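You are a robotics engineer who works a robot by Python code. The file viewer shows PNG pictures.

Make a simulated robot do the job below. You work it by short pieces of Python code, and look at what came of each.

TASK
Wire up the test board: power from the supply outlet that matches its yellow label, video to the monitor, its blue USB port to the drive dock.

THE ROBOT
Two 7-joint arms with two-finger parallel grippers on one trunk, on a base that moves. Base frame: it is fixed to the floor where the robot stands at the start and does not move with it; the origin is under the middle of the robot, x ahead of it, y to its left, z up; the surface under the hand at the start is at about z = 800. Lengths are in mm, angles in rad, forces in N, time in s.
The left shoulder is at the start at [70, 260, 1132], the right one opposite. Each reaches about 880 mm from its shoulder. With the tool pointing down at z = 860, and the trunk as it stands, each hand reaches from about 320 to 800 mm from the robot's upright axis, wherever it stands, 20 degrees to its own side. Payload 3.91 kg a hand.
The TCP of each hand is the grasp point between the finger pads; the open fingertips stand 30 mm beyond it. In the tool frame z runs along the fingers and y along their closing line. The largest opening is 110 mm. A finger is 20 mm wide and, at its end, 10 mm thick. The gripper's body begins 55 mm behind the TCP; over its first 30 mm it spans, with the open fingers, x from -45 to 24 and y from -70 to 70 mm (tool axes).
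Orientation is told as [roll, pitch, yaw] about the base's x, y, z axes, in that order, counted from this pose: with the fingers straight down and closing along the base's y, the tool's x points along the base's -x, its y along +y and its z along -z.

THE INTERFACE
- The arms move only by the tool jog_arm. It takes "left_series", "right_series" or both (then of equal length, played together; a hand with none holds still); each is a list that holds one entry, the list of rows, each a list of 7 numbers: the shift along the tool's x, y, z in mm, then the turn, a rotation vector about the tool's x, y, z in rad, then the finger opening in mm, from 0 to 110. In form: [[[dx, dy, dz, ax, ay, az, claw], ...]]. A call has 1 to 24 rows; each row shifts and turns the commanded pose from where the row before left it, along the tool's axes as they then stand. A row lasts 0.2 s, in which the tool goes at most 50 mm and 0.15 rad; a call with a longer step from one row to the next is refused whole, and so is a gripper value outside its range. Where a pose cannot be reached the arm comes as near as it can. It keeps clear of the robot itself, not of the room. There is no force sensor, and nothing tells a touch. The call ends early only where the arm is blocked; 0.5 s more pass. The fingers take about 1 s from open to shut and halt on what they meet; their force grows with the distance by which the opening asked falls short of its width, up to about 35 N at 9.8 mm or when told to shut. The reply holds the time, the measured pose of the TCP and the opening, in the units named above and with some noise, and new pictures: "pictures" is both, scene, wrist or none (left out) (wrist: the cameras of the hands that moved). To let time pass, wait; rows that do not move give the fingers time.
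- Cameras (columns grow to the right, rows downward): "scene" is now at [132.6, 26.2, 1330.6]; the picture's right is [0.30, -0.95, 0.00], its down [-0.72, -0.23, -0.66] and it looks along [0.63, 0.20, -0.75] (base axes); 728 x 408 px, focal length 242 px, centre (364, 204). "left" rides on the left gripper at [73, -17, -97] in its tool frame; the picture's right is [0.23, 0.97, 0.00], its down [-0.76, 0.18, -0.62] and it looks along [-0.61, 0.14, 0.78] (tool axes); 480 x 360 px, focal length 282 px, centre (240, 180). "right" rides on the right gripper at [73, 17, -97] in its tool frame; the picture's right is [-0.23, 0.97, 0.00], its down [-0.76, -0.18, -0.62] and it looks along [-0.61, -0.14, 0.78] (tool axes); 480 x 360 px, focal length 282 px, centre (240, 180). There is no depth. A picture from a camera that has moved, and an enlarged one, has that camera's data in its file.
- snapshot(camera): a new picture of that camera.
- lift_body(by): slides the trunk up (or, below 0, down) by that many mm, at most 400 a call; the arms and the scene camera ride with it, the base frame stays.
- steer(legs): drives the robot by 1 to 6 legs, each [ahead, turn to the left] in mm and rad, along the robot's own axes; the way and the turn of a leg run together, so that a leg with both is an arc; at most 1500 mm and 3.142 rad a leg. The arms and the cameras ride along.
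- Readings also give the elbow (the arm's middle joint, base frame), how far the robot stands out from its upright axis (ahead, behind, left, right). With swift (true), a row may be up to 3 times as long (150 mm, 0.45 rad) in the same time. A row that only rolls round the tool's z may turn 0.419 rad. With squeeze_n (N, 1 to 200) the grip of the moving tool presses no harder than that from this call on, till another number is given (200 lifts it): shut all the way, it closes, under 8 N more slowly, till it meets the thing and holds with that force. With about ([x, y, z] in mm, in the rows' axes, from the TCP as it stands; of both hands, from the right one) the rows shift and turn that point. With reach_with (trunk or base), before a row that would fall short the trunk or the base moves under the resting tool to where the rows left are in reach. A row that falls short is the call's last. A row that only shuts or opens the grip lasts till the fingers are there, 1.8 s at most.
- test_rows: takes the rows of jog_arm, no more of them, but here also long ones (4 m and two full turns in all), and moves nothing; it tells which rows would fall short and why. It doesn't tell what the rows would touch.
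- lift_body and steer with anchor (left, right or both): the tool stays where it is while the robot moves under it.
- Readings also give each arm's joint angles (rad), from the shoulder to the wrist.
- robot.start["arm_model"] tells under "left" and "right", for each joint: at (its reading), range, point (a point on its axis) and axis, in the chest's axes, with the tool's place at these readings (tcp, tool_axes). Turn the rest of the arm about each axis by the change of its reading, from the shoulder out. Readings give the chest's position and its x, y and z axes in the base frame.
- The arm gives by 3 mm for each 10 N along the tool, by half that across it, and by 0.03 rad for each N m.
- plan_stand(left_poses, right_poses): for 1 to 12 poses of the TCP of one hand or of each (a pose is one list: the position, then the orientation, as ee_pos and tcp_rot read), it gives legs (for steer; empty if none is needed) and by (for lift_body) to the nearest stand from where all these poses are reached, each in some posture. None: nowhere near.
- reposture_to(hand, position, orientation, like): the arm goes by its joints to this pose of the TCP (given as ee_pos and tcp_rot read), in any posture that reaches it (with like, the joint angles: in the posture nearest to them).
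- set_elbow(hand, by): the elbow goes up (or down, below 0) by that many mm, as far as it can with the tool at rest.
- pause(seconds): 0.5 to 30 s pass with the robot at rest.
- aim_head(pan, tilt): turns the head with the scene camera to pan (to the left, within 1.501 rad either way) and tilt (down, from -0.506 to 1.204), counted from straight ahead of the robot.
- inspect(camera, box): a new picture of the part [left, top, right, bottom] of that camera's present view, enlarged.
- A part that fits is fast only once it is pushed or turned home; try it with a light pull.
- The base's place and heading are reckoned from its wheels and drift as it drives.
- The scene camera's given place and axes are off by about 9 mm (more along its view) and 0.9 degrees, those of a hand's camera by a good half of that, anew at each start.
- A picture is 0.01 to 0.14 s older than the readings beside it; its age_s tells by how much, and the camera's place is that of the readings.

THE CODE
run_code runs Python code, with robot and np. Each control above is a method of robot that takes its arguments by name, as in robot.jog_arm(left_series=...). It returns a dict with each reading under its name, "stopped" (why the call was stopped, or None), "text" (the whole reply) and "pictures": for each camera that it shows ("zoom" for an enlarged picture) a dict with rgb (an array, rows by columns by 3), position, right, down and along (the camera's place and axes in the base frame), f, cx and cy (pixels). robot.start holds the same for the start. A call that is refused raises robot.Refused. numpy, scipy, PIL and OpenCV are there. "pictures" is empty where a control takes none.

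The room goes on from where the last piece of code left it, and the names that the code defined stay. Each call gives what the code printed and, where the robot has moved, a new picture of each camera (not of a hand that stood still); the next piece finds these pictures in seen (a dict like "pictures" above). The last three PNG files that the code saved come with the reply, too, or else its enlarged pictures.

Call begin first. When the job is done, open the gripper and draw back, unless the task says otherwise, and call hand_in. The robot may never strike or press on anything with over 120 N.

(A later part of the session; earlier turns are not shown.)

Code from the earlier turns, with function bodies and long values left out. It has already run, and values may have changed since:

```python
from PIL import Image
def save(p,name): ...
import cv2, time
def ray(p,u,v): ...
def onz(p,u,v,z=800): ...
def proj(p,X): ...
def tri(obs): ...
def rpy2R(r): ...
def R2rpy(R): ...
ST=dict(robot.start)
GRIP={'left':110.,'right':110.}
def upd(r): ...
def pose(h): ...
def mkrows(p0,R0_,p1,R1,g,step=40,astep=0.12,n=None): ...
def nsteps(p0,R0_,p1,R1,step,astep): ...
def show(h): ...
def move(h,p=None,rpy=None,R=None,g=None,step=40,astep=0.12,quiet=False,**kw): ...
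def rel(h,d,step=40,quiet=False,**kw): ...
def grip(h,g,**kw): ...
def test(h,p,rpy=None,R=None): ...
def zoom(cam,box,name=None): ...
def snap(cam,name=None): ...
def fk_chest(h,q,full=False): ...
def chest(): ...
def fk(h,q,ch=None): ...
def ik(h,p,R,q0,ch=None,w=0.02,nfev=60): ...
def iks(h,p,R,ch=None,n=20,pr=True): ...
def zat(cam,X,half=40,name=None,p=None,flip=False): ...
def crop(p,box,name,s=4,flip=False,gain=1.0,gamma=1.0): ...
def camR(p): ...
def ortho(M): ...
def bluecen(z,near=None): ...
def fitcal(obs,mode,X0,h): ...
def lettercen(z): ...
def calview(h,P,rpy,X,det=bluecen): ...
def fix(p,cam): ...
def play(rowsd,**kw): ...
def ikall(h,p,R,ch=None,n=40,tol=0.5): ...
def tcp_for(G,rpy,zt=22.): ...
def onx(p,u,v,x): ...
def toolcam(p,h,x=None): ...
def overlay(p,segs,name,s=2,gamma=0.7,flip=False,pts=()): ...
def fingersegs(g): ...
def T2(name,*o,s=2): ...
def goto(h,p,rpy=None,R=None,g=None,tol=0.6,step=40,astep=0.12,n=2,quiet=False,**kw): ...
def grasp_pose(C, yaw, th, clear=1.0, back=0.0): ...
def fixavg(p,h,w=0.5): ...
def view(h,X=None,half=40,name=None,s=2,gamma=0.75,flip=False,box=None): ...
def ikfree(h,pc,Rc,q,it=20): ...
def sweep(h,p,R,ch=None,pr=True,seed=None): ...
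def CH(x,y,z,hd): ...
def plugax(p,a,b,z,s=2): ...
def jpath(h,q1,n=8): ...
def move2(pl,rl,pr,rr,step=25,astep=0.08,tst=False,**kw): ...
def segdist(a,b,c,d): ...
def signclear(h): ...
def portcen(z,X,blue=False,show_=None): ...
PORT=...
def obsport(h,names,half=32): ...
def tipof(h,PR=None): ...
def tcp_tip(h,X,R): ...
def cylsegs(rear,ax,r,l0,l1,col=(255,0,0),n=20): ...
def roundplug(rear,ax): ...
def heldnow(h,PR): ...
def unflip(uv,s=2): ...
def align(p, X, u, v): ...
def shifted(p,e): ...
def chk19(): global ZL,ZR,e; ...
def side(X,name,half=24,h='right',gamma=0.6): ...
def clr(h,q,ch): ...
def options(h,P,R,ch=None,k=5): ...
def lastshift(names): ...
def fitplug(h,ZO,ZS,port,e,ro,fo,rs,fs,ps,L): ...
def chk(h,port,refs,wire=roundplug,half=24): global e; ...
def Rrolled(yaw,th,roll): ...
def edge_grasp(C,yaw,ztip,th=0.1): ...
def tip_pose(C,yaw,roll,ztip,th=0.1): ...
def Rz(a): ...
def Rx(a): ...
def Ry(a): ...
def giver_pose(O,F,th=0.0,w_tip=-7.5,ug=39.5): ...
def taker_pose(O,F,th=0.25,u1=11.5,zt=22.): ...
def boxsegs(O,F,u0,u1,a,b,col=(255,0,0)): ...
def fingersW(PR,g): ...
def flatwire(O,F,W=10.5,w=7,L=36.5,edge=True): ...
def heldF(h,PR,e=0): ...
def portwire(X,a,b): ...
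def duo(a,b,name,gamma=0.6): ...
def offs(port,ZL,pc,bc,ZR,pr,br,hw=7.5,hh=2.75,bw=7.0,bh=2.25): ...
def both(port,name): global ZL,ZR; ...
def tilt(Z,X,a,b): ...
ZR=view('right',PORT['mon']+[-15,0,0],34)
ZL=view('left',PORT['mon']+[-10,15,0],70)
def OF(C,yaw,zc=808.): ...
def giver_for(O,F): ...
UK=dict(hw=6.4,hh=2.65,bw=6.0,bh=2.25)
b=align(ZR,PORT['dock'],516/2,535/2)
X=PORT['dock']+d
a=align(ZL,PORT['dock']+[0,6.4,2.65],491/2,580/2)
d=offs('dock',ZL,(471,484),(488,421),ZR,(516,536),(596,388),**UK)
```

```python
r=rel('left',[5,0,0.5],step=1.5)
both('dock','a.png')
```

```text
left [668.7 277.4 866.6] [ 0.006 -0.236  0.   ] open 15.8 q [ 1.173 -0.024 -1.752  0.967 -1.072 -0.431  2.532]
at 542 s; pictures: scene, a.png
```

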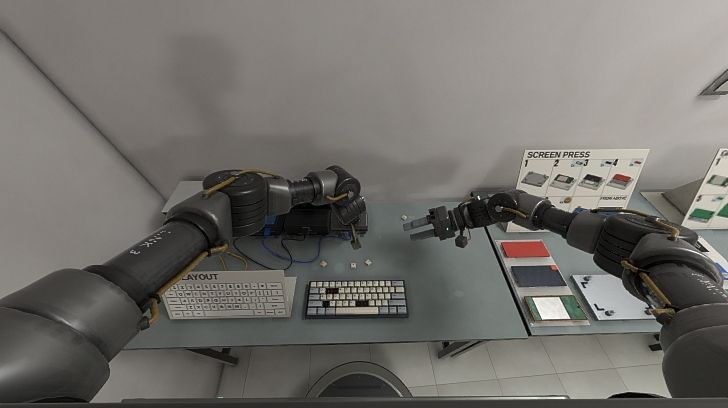

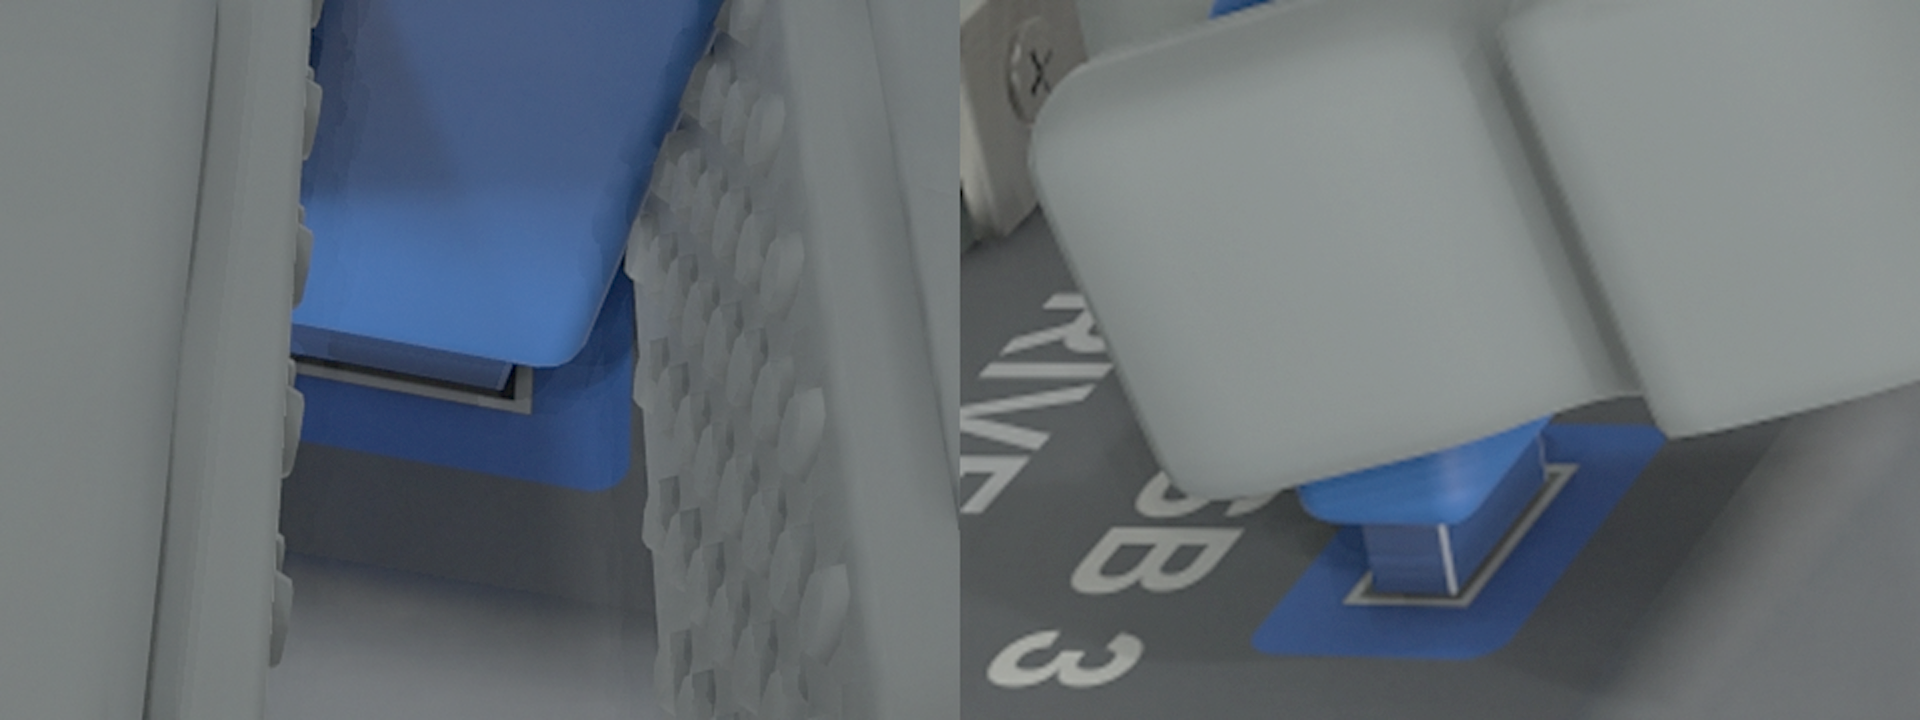

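```python
r=rel('left',[5.5,0,0.3],step=1.5)
both('dock','a.png')
```

```text
left [673.1 277.9 867.2] [ 0.007 -0.232 -0.001] open 15.8 q [ 1.173 -0.035 -1.751  0.932 -1.068 -0.414  2.51 ]
at 543 s; pictures: scene, left, a.png
```

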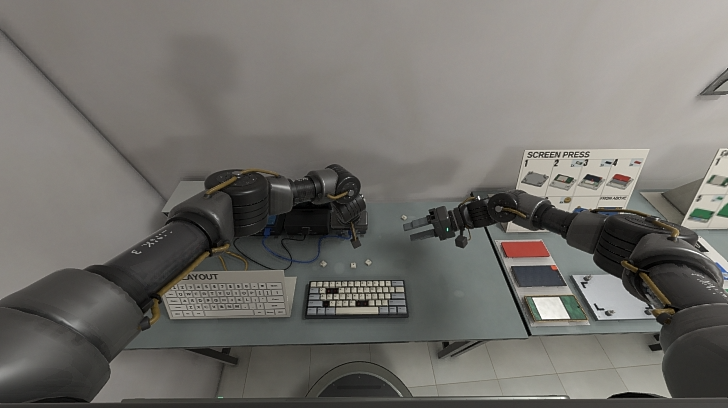

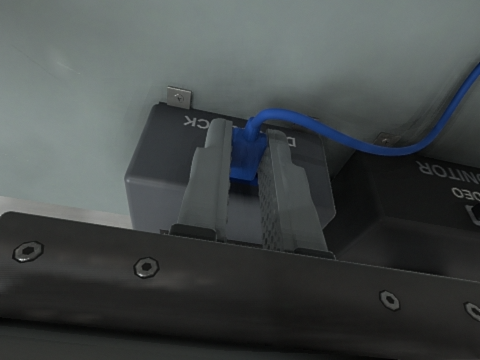

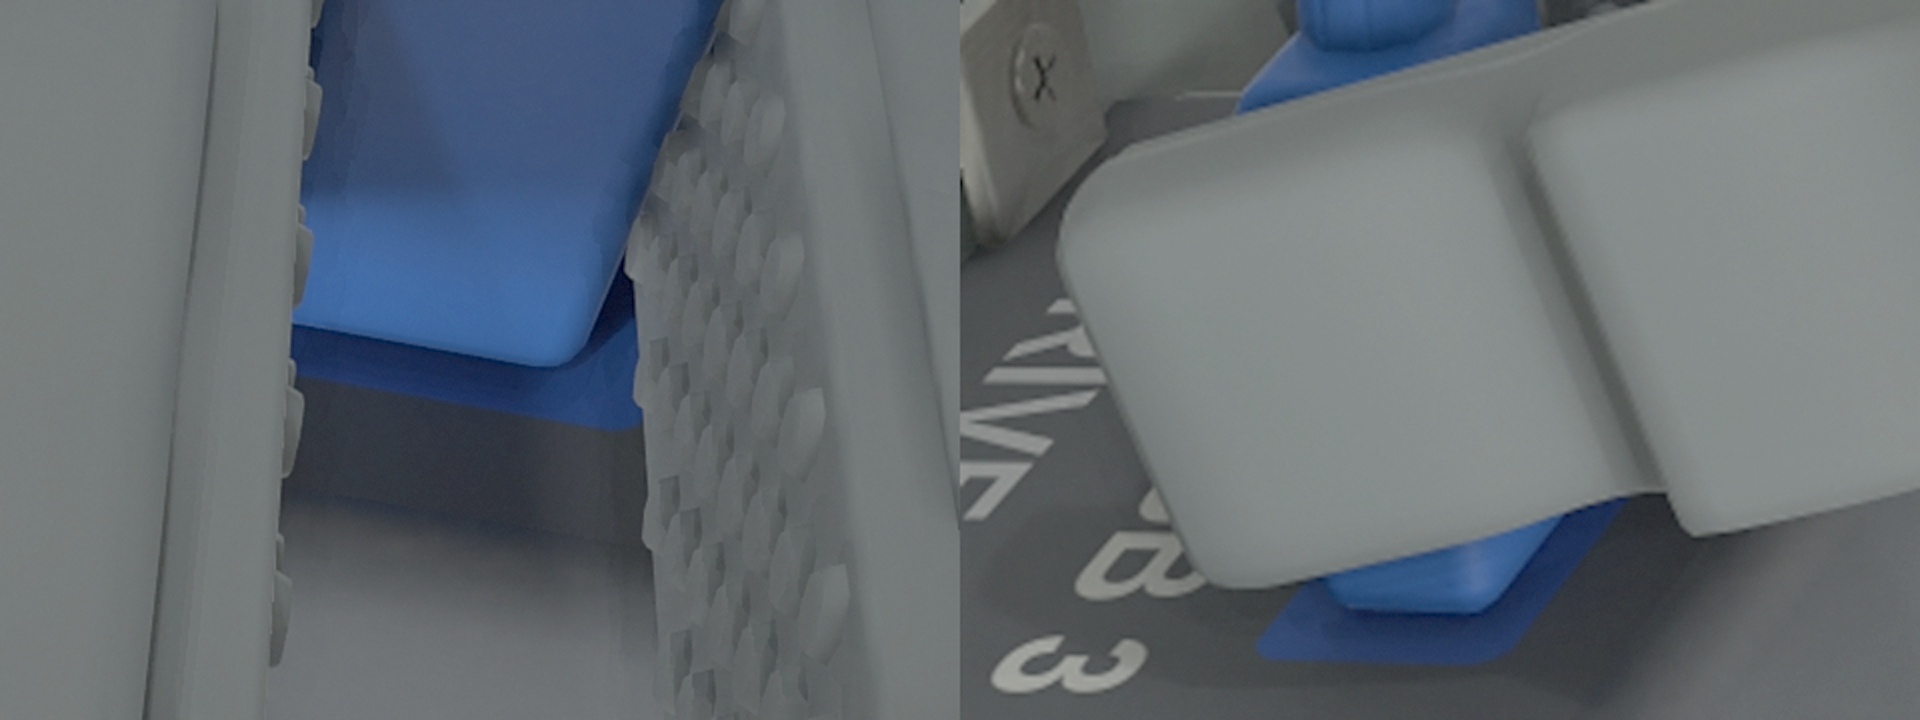

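```python
r=rel('left',[2.5,0,0],step=1.25)
both('dock','a.png')
r=rel('left',[-7.5,0,0],step=2.5)
r=rel('left',[-2.0,0,0],step=1.0)
both('dock','b.png')
```

```text
left [673.2 277.8 867.3] [ 0.007 -0.227  0.001] open 15.8 q [ 1.173 -0.04  -1.751  0.916 -1.068 -0.407  2.503]
left [672.9 277.8 867. ] [ 0.004 -0.239  0.001] open 15.8 q [ 1.171 -0.024 -1.745  0.96  -1.07  -0.436  2.525]
left [672.9 277.9 866.9] [ 0.005 -0.244  0.001] open 15.8 q [ 1.171 -0.023 -1.745  0.965 -1.066 -0.442  2.527]
at 546 s; pictures: scene, a.png, b.png
```

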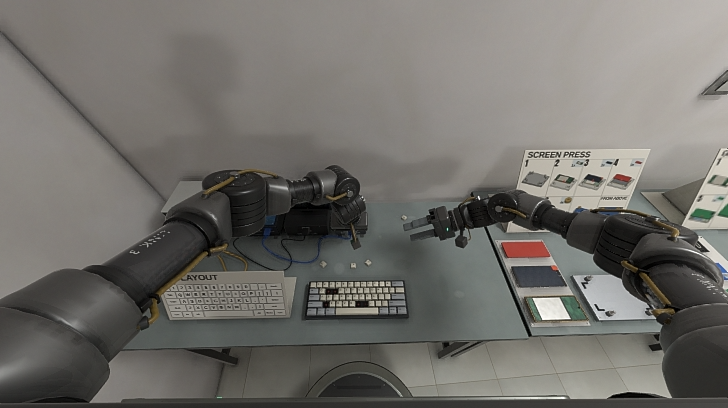

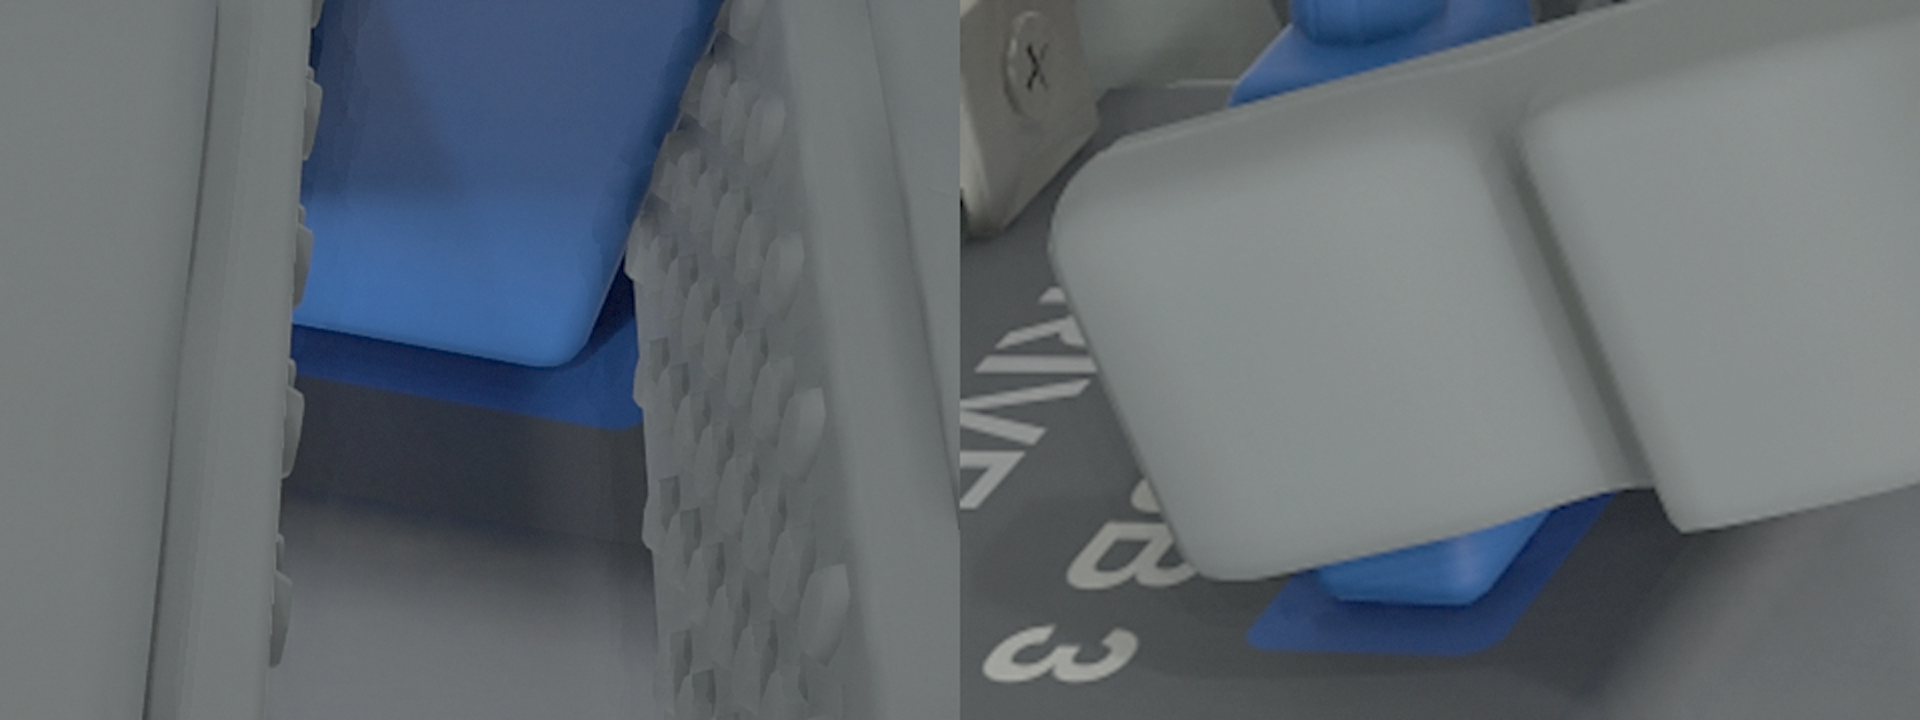

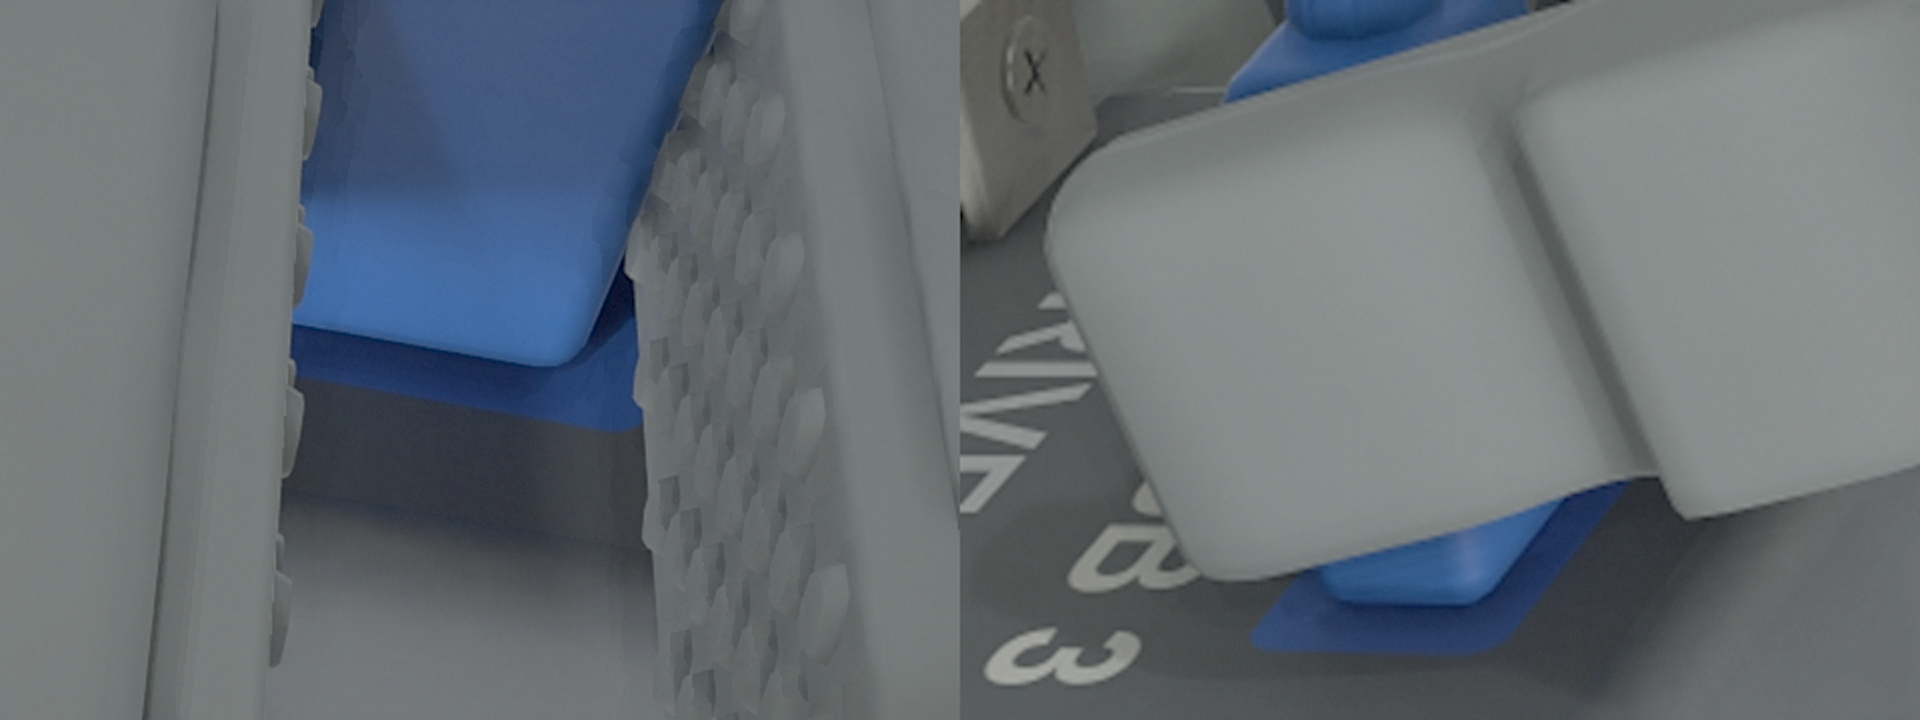

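```python
r=rel('left',[1.3,0,0],step=1.5)
r=grip('left',26)
r=rel('left',[-3,0,24],step=8);r=rel('left',[-15,0,55],step=20)
ZR=view('right',PORT['dock']+[-14,0,0],26);ZL=view('left',PORT['dock']+[-14,0,0],40);duo(ZL,ZR,'a.png')
SV=view('scene',[600,420,830],110,'s.png')
```

```text
left [672.9 277.8 866.9] [ 0.005 -0.244  0.003] open 15.8 q [ 1.171 -0.026 -1.745  0.958 -1.068 -0.44   2.525]
left [672.9 276.8 867.6] [ 0.007 -0.25   0.003] open 25.7 q [ 1.171 -0.024 -1.747  0.969 -1.065 -0.45   2.531]
left [670.4 275.9 890.6] [ 0.007 -0.25   0.003] open 25.7 q [ 1.215 -0.003 -1.74   1.058 -1.124 -0.452  2.608]
left [655.3 276.6 945.7] [ 0.007 -0.252  0.005] open 25.7 q [ 1.279  0.044 -1.658  1.262 -1.297 -0.487  2.77 ]
at 549 s; pictures: scene, left, a.png, s.png
```

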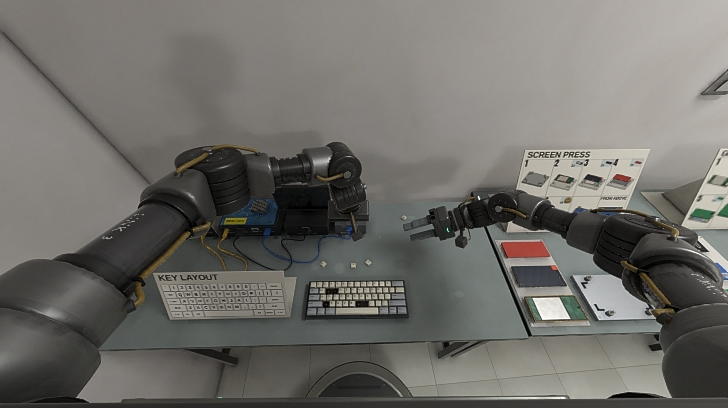

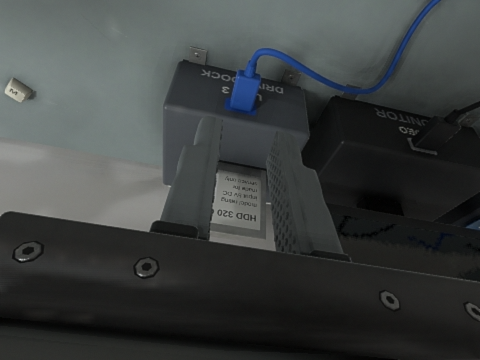

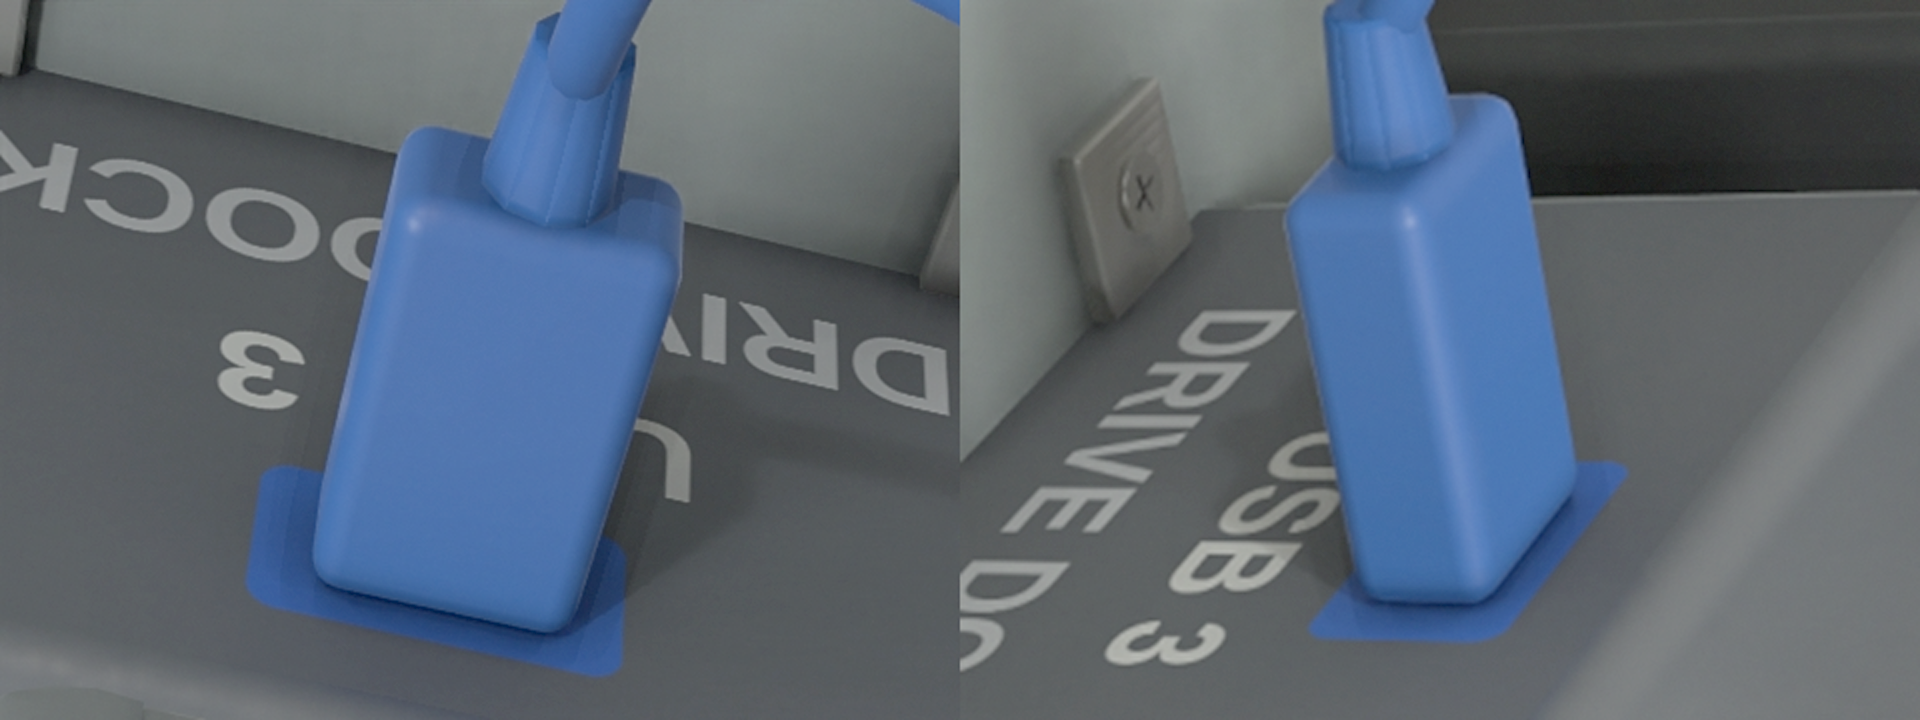

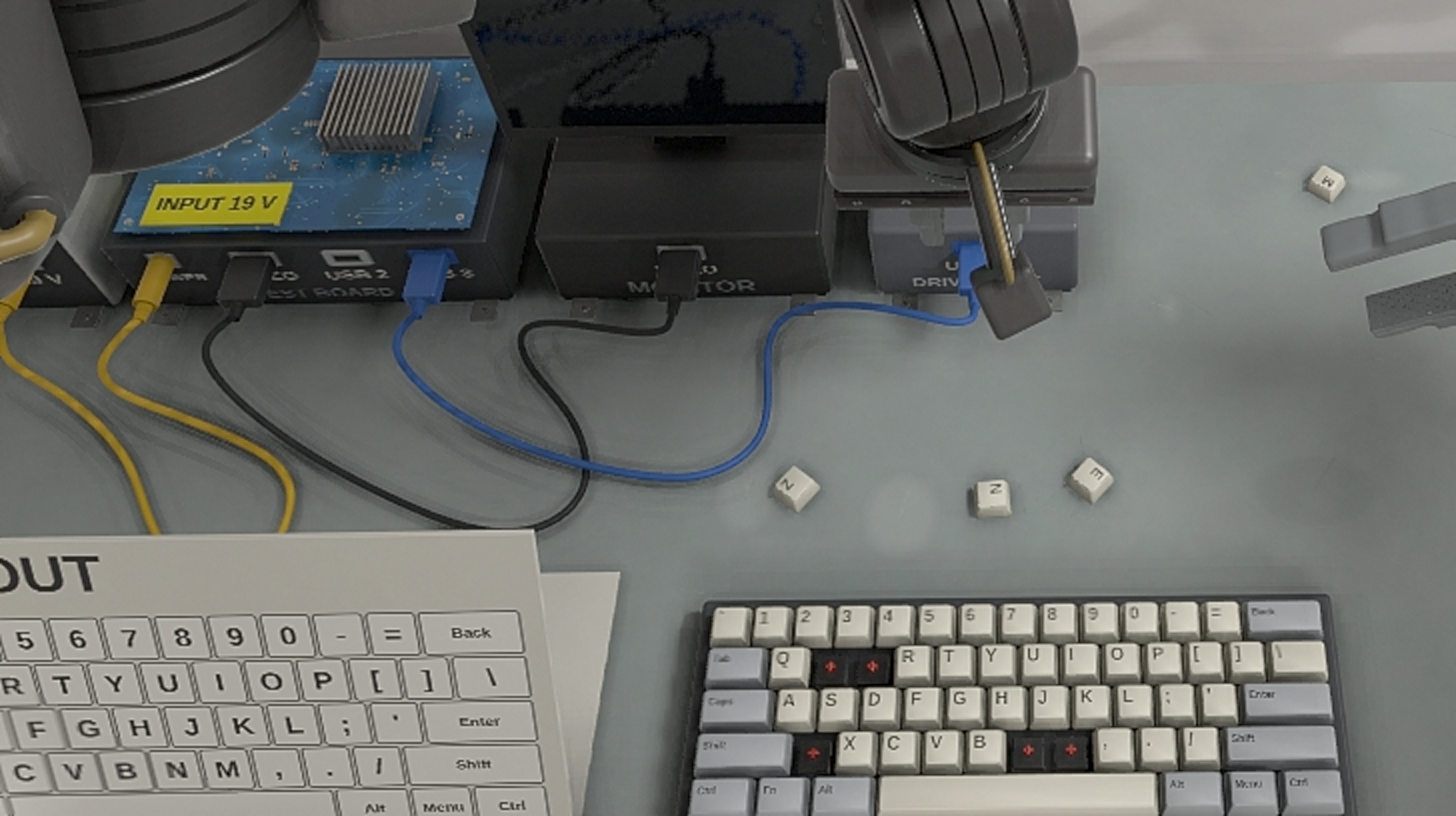

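```python
r=move('left',[630,400,985],rpy=[0,-0.3,0],step=25,g=70)
A=view('left',PORT['mon']+[-12,0,0],30)
r=move('left',[630,590,985],rpy=[0,-0.35,0],step=25);print(ST['stands out'],ST['left_elbow']);signclear('left')
ims=[A]+[view('left',PORT[n]+[-12,0,0],30) for n in('usb3','vid','pow','19')]
ims.append(view('left'))
g=[cv2.resize(np.array(z['rgb']),(640,480),interpolation=cv2.INTER_CUBIC)[::-1,::-1] for z in ims]
im=np.vstack([np.hstack(g[:3]),np.hstack(g[3:])]);Image.fromarray((255*(im/255.)**0.6).astype(np.uint8)).save('a.png')
```

```text
left [629.7 401.3 986.7] [-0.005 -0.297 -0.002] open 69.8 q [ 1.41   0.393 -1.772  1.749 -1.265 -0.48   2.911]
left [629.7 590.5 984.9] [ 0.    -0.347 -0.006] open 69.8 q [ 1.386  0.885 -1.778  1.841 -1.037 -0.482  2.445]
[592.0, 284.0, 608.0, 546.0] [427.8, 785.0, 1314.6]
left sign clearance: forearm 175 camera 95
at 553 s; pictures: scene, left, a.png
```

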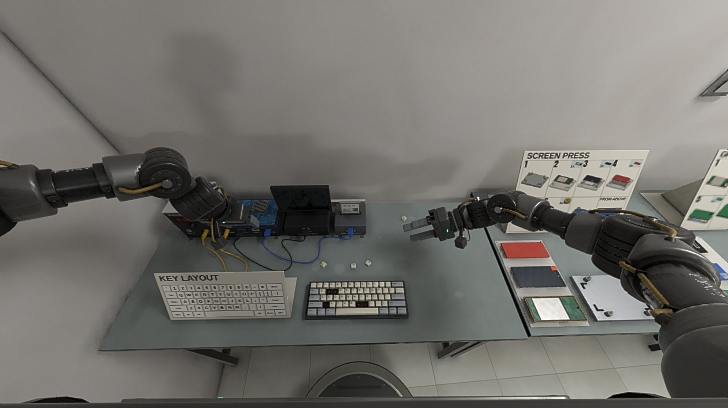

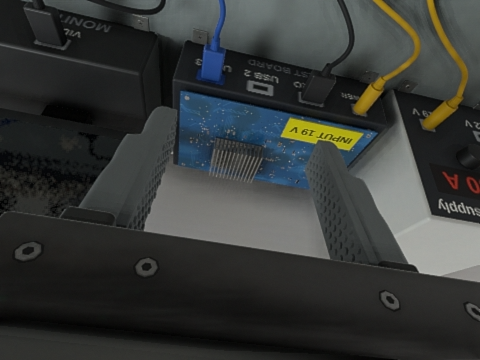

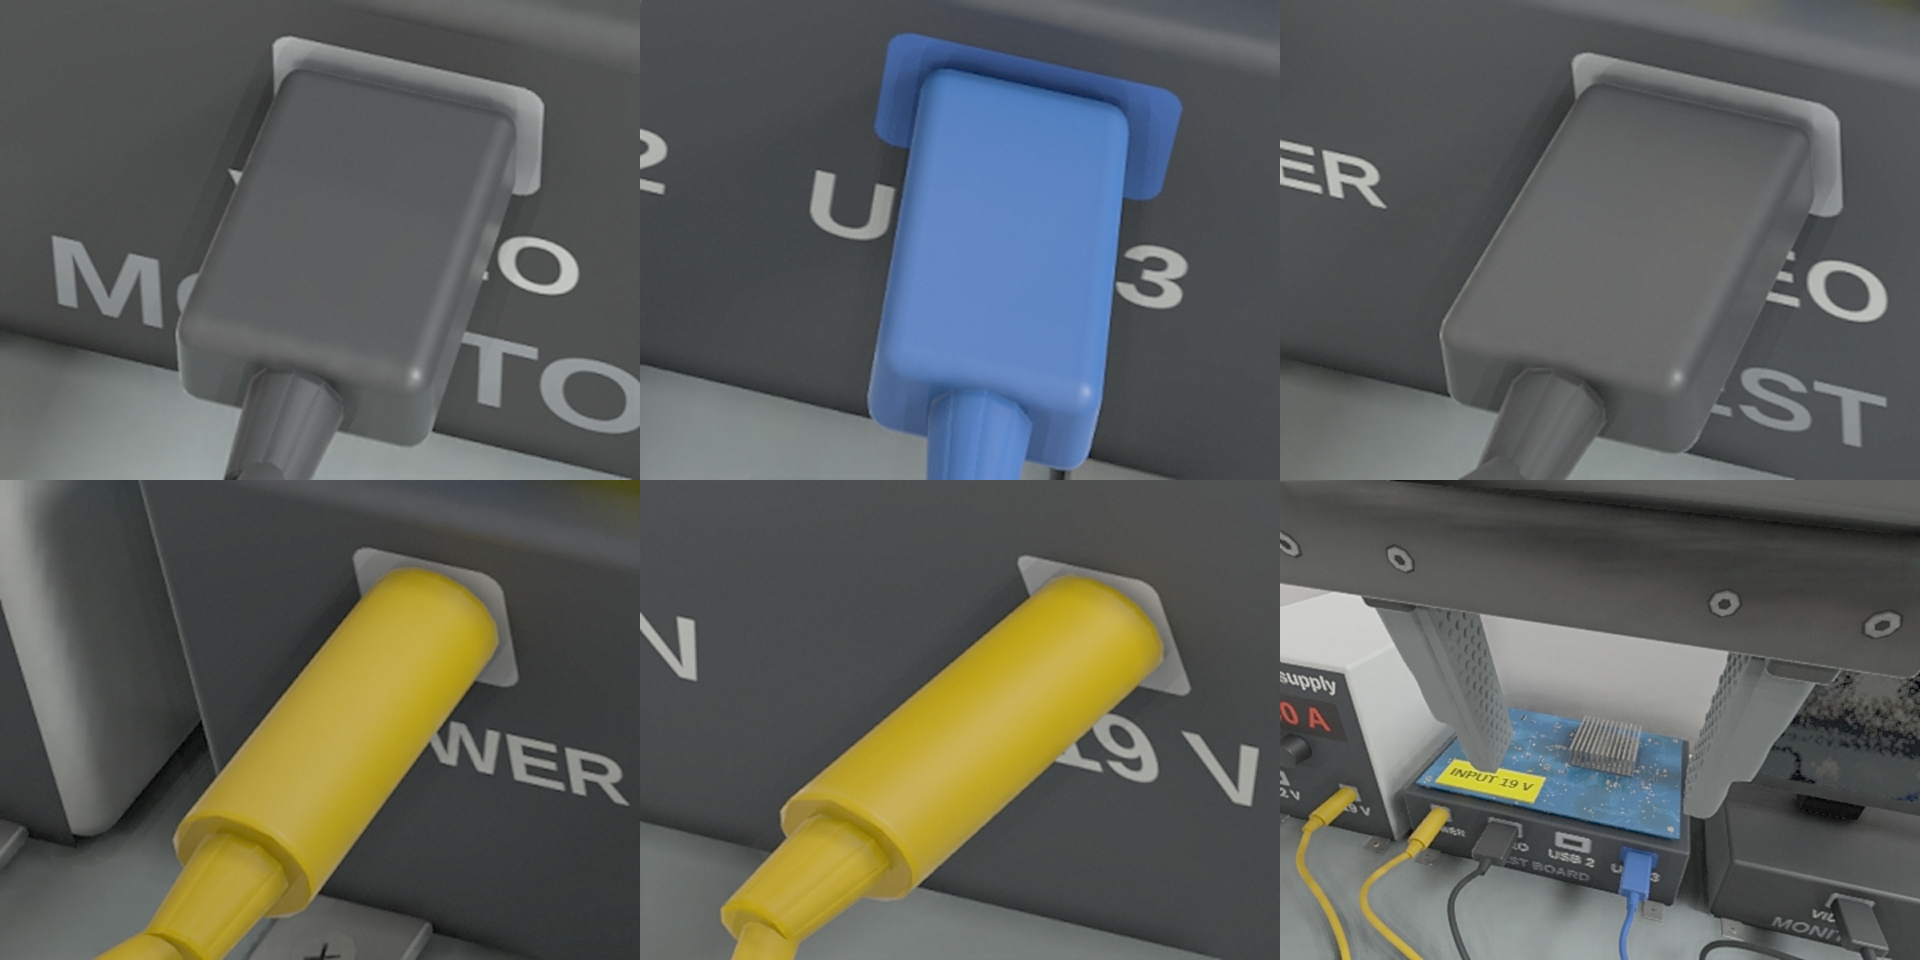

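```python
r=upd(robot.lift_body(by=55));print(ST['chest position'])
GRIP['left']=90.;GRIP['right']=90.
move2([540,560,1075],[0,-0.4,0],[500,-40,1060],Rrolled(0,0,0.9),tst=True)
r=move2([540,560,1075],[0,-0.4,0],[500,-40,1060],Rrolled(0,0,0.9));signclear('left')
r=upd(robot.pause(seconds=3))
SV=view('scene',[600,380,830],175,'s.png')
p=view('scene',name='a.png')
```

```text
[90.0, 258.7, 1420.8]
every row is in reach
left [ 541.2  558.4 1075.4] [-0.002 -0.401  0.004] open 89.9 q [ 1.475  0.892 -1.847  2.283 -1.248 -0.667  2.918]
right [ 498.3  -39.7 1064.9] [ 0.901  0.005 -0.002] open 90.2 q [ 1.056  1.19  -1.529  1.869 -0.684  0.449  2.213]
apart 600 out [470.0, 284.0, 609.0, 670.0] elbows [428.4, 789.4, 1381.7] [295.0, -345.4, 1338.1]
left sign clearance: forearm 252 camera 191
at 559 s; pictures: scene, right, left, s.png, a.png
```

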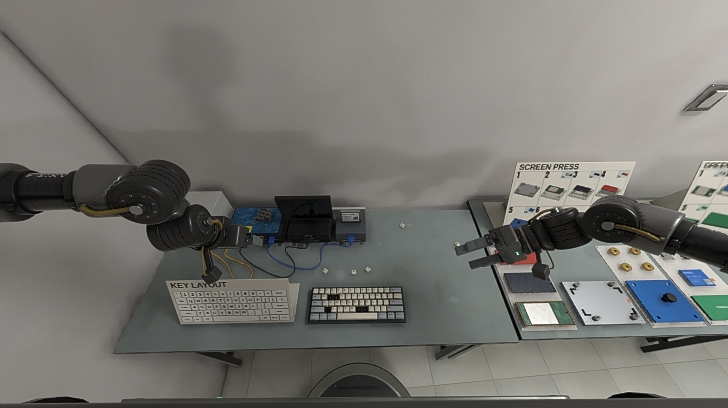

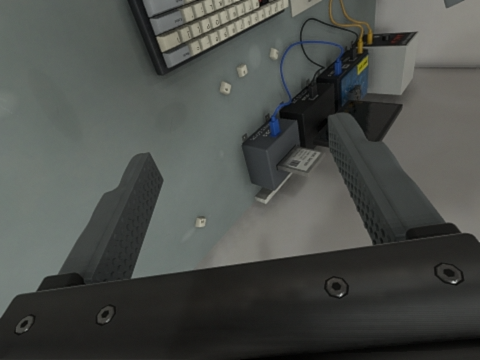

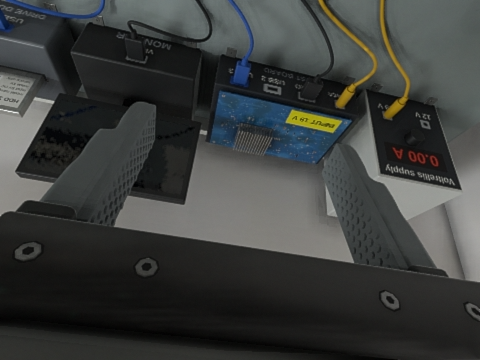

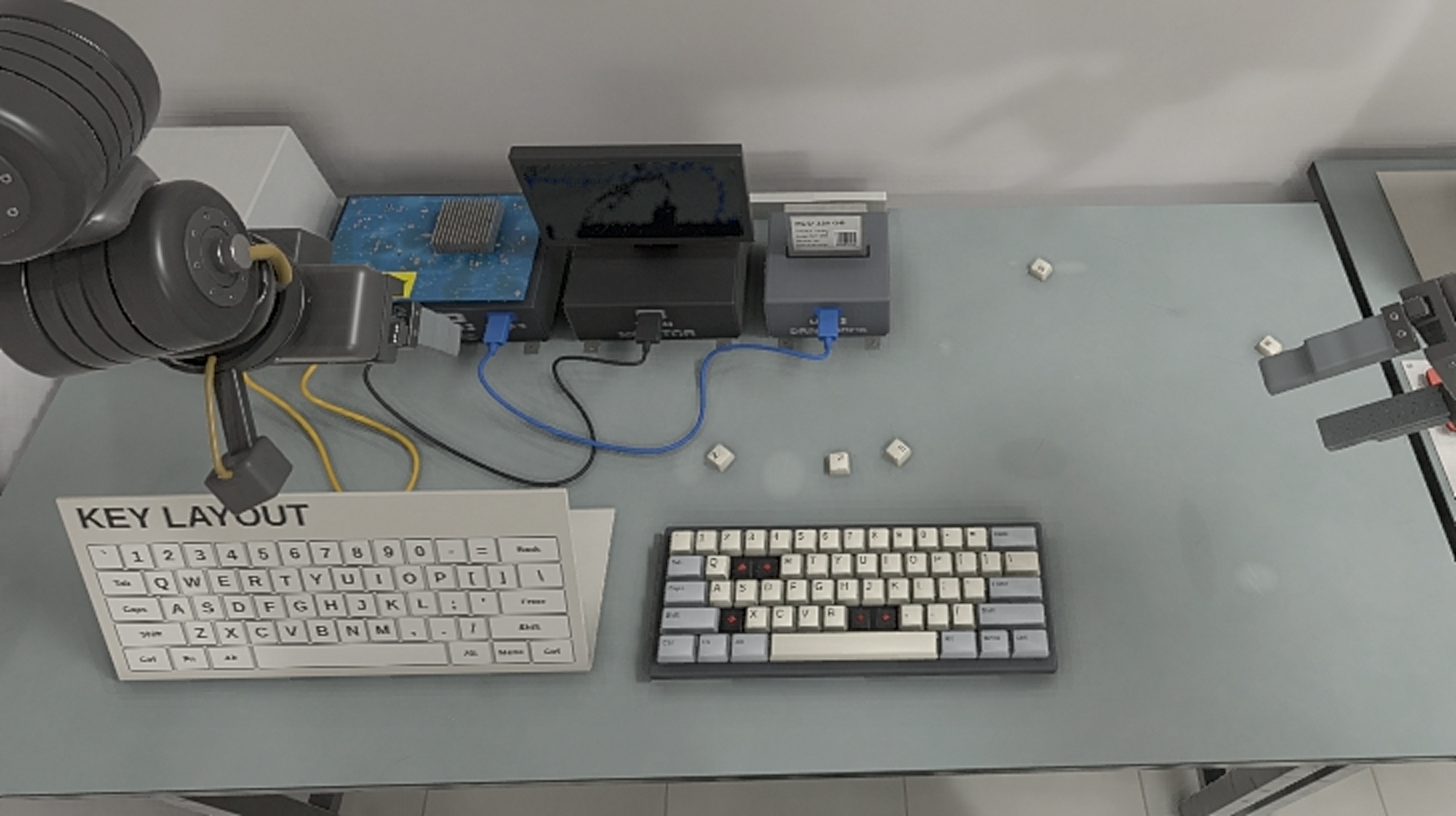

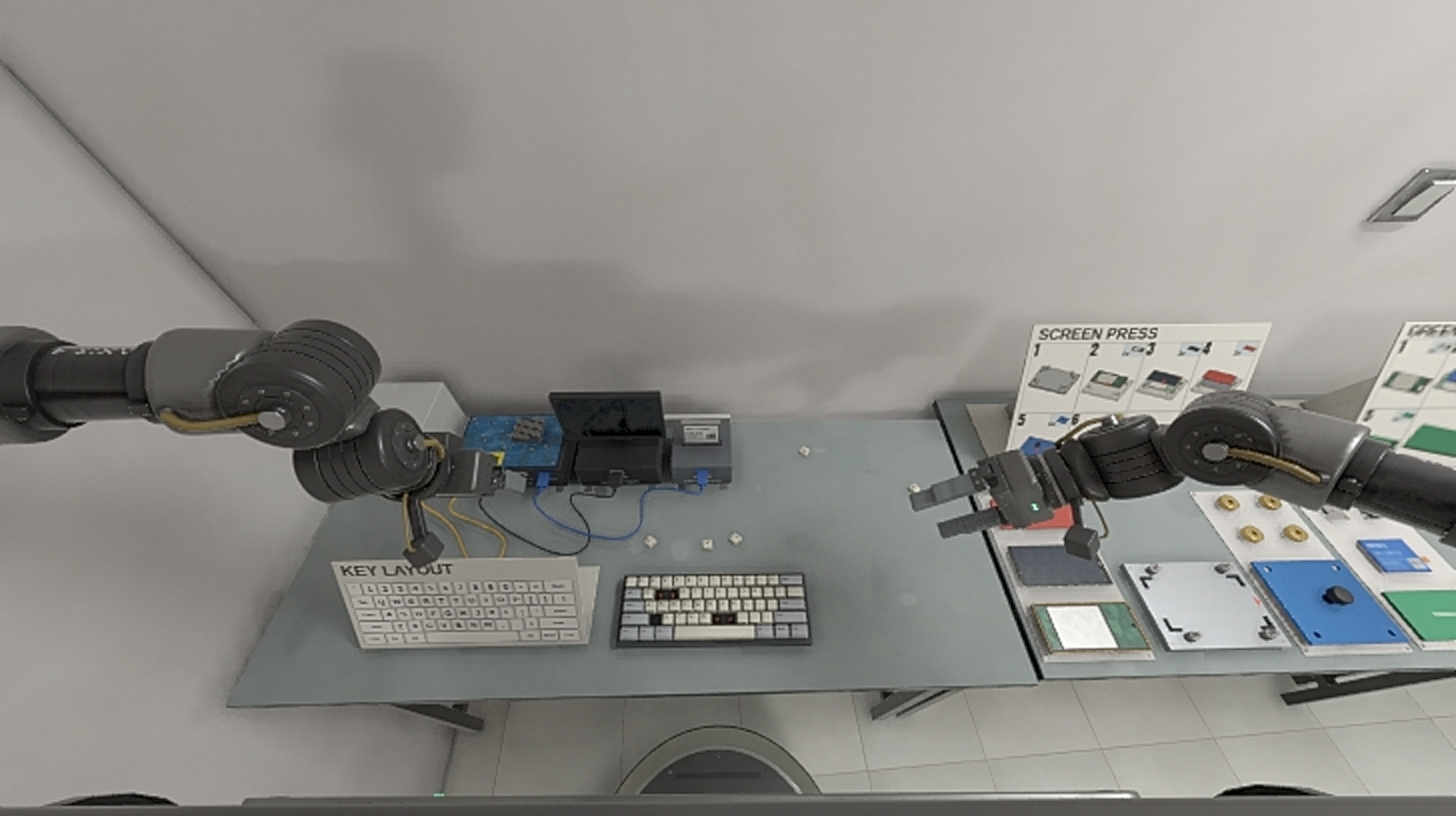

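Request:
hand_in()

```text
Handed in.
```

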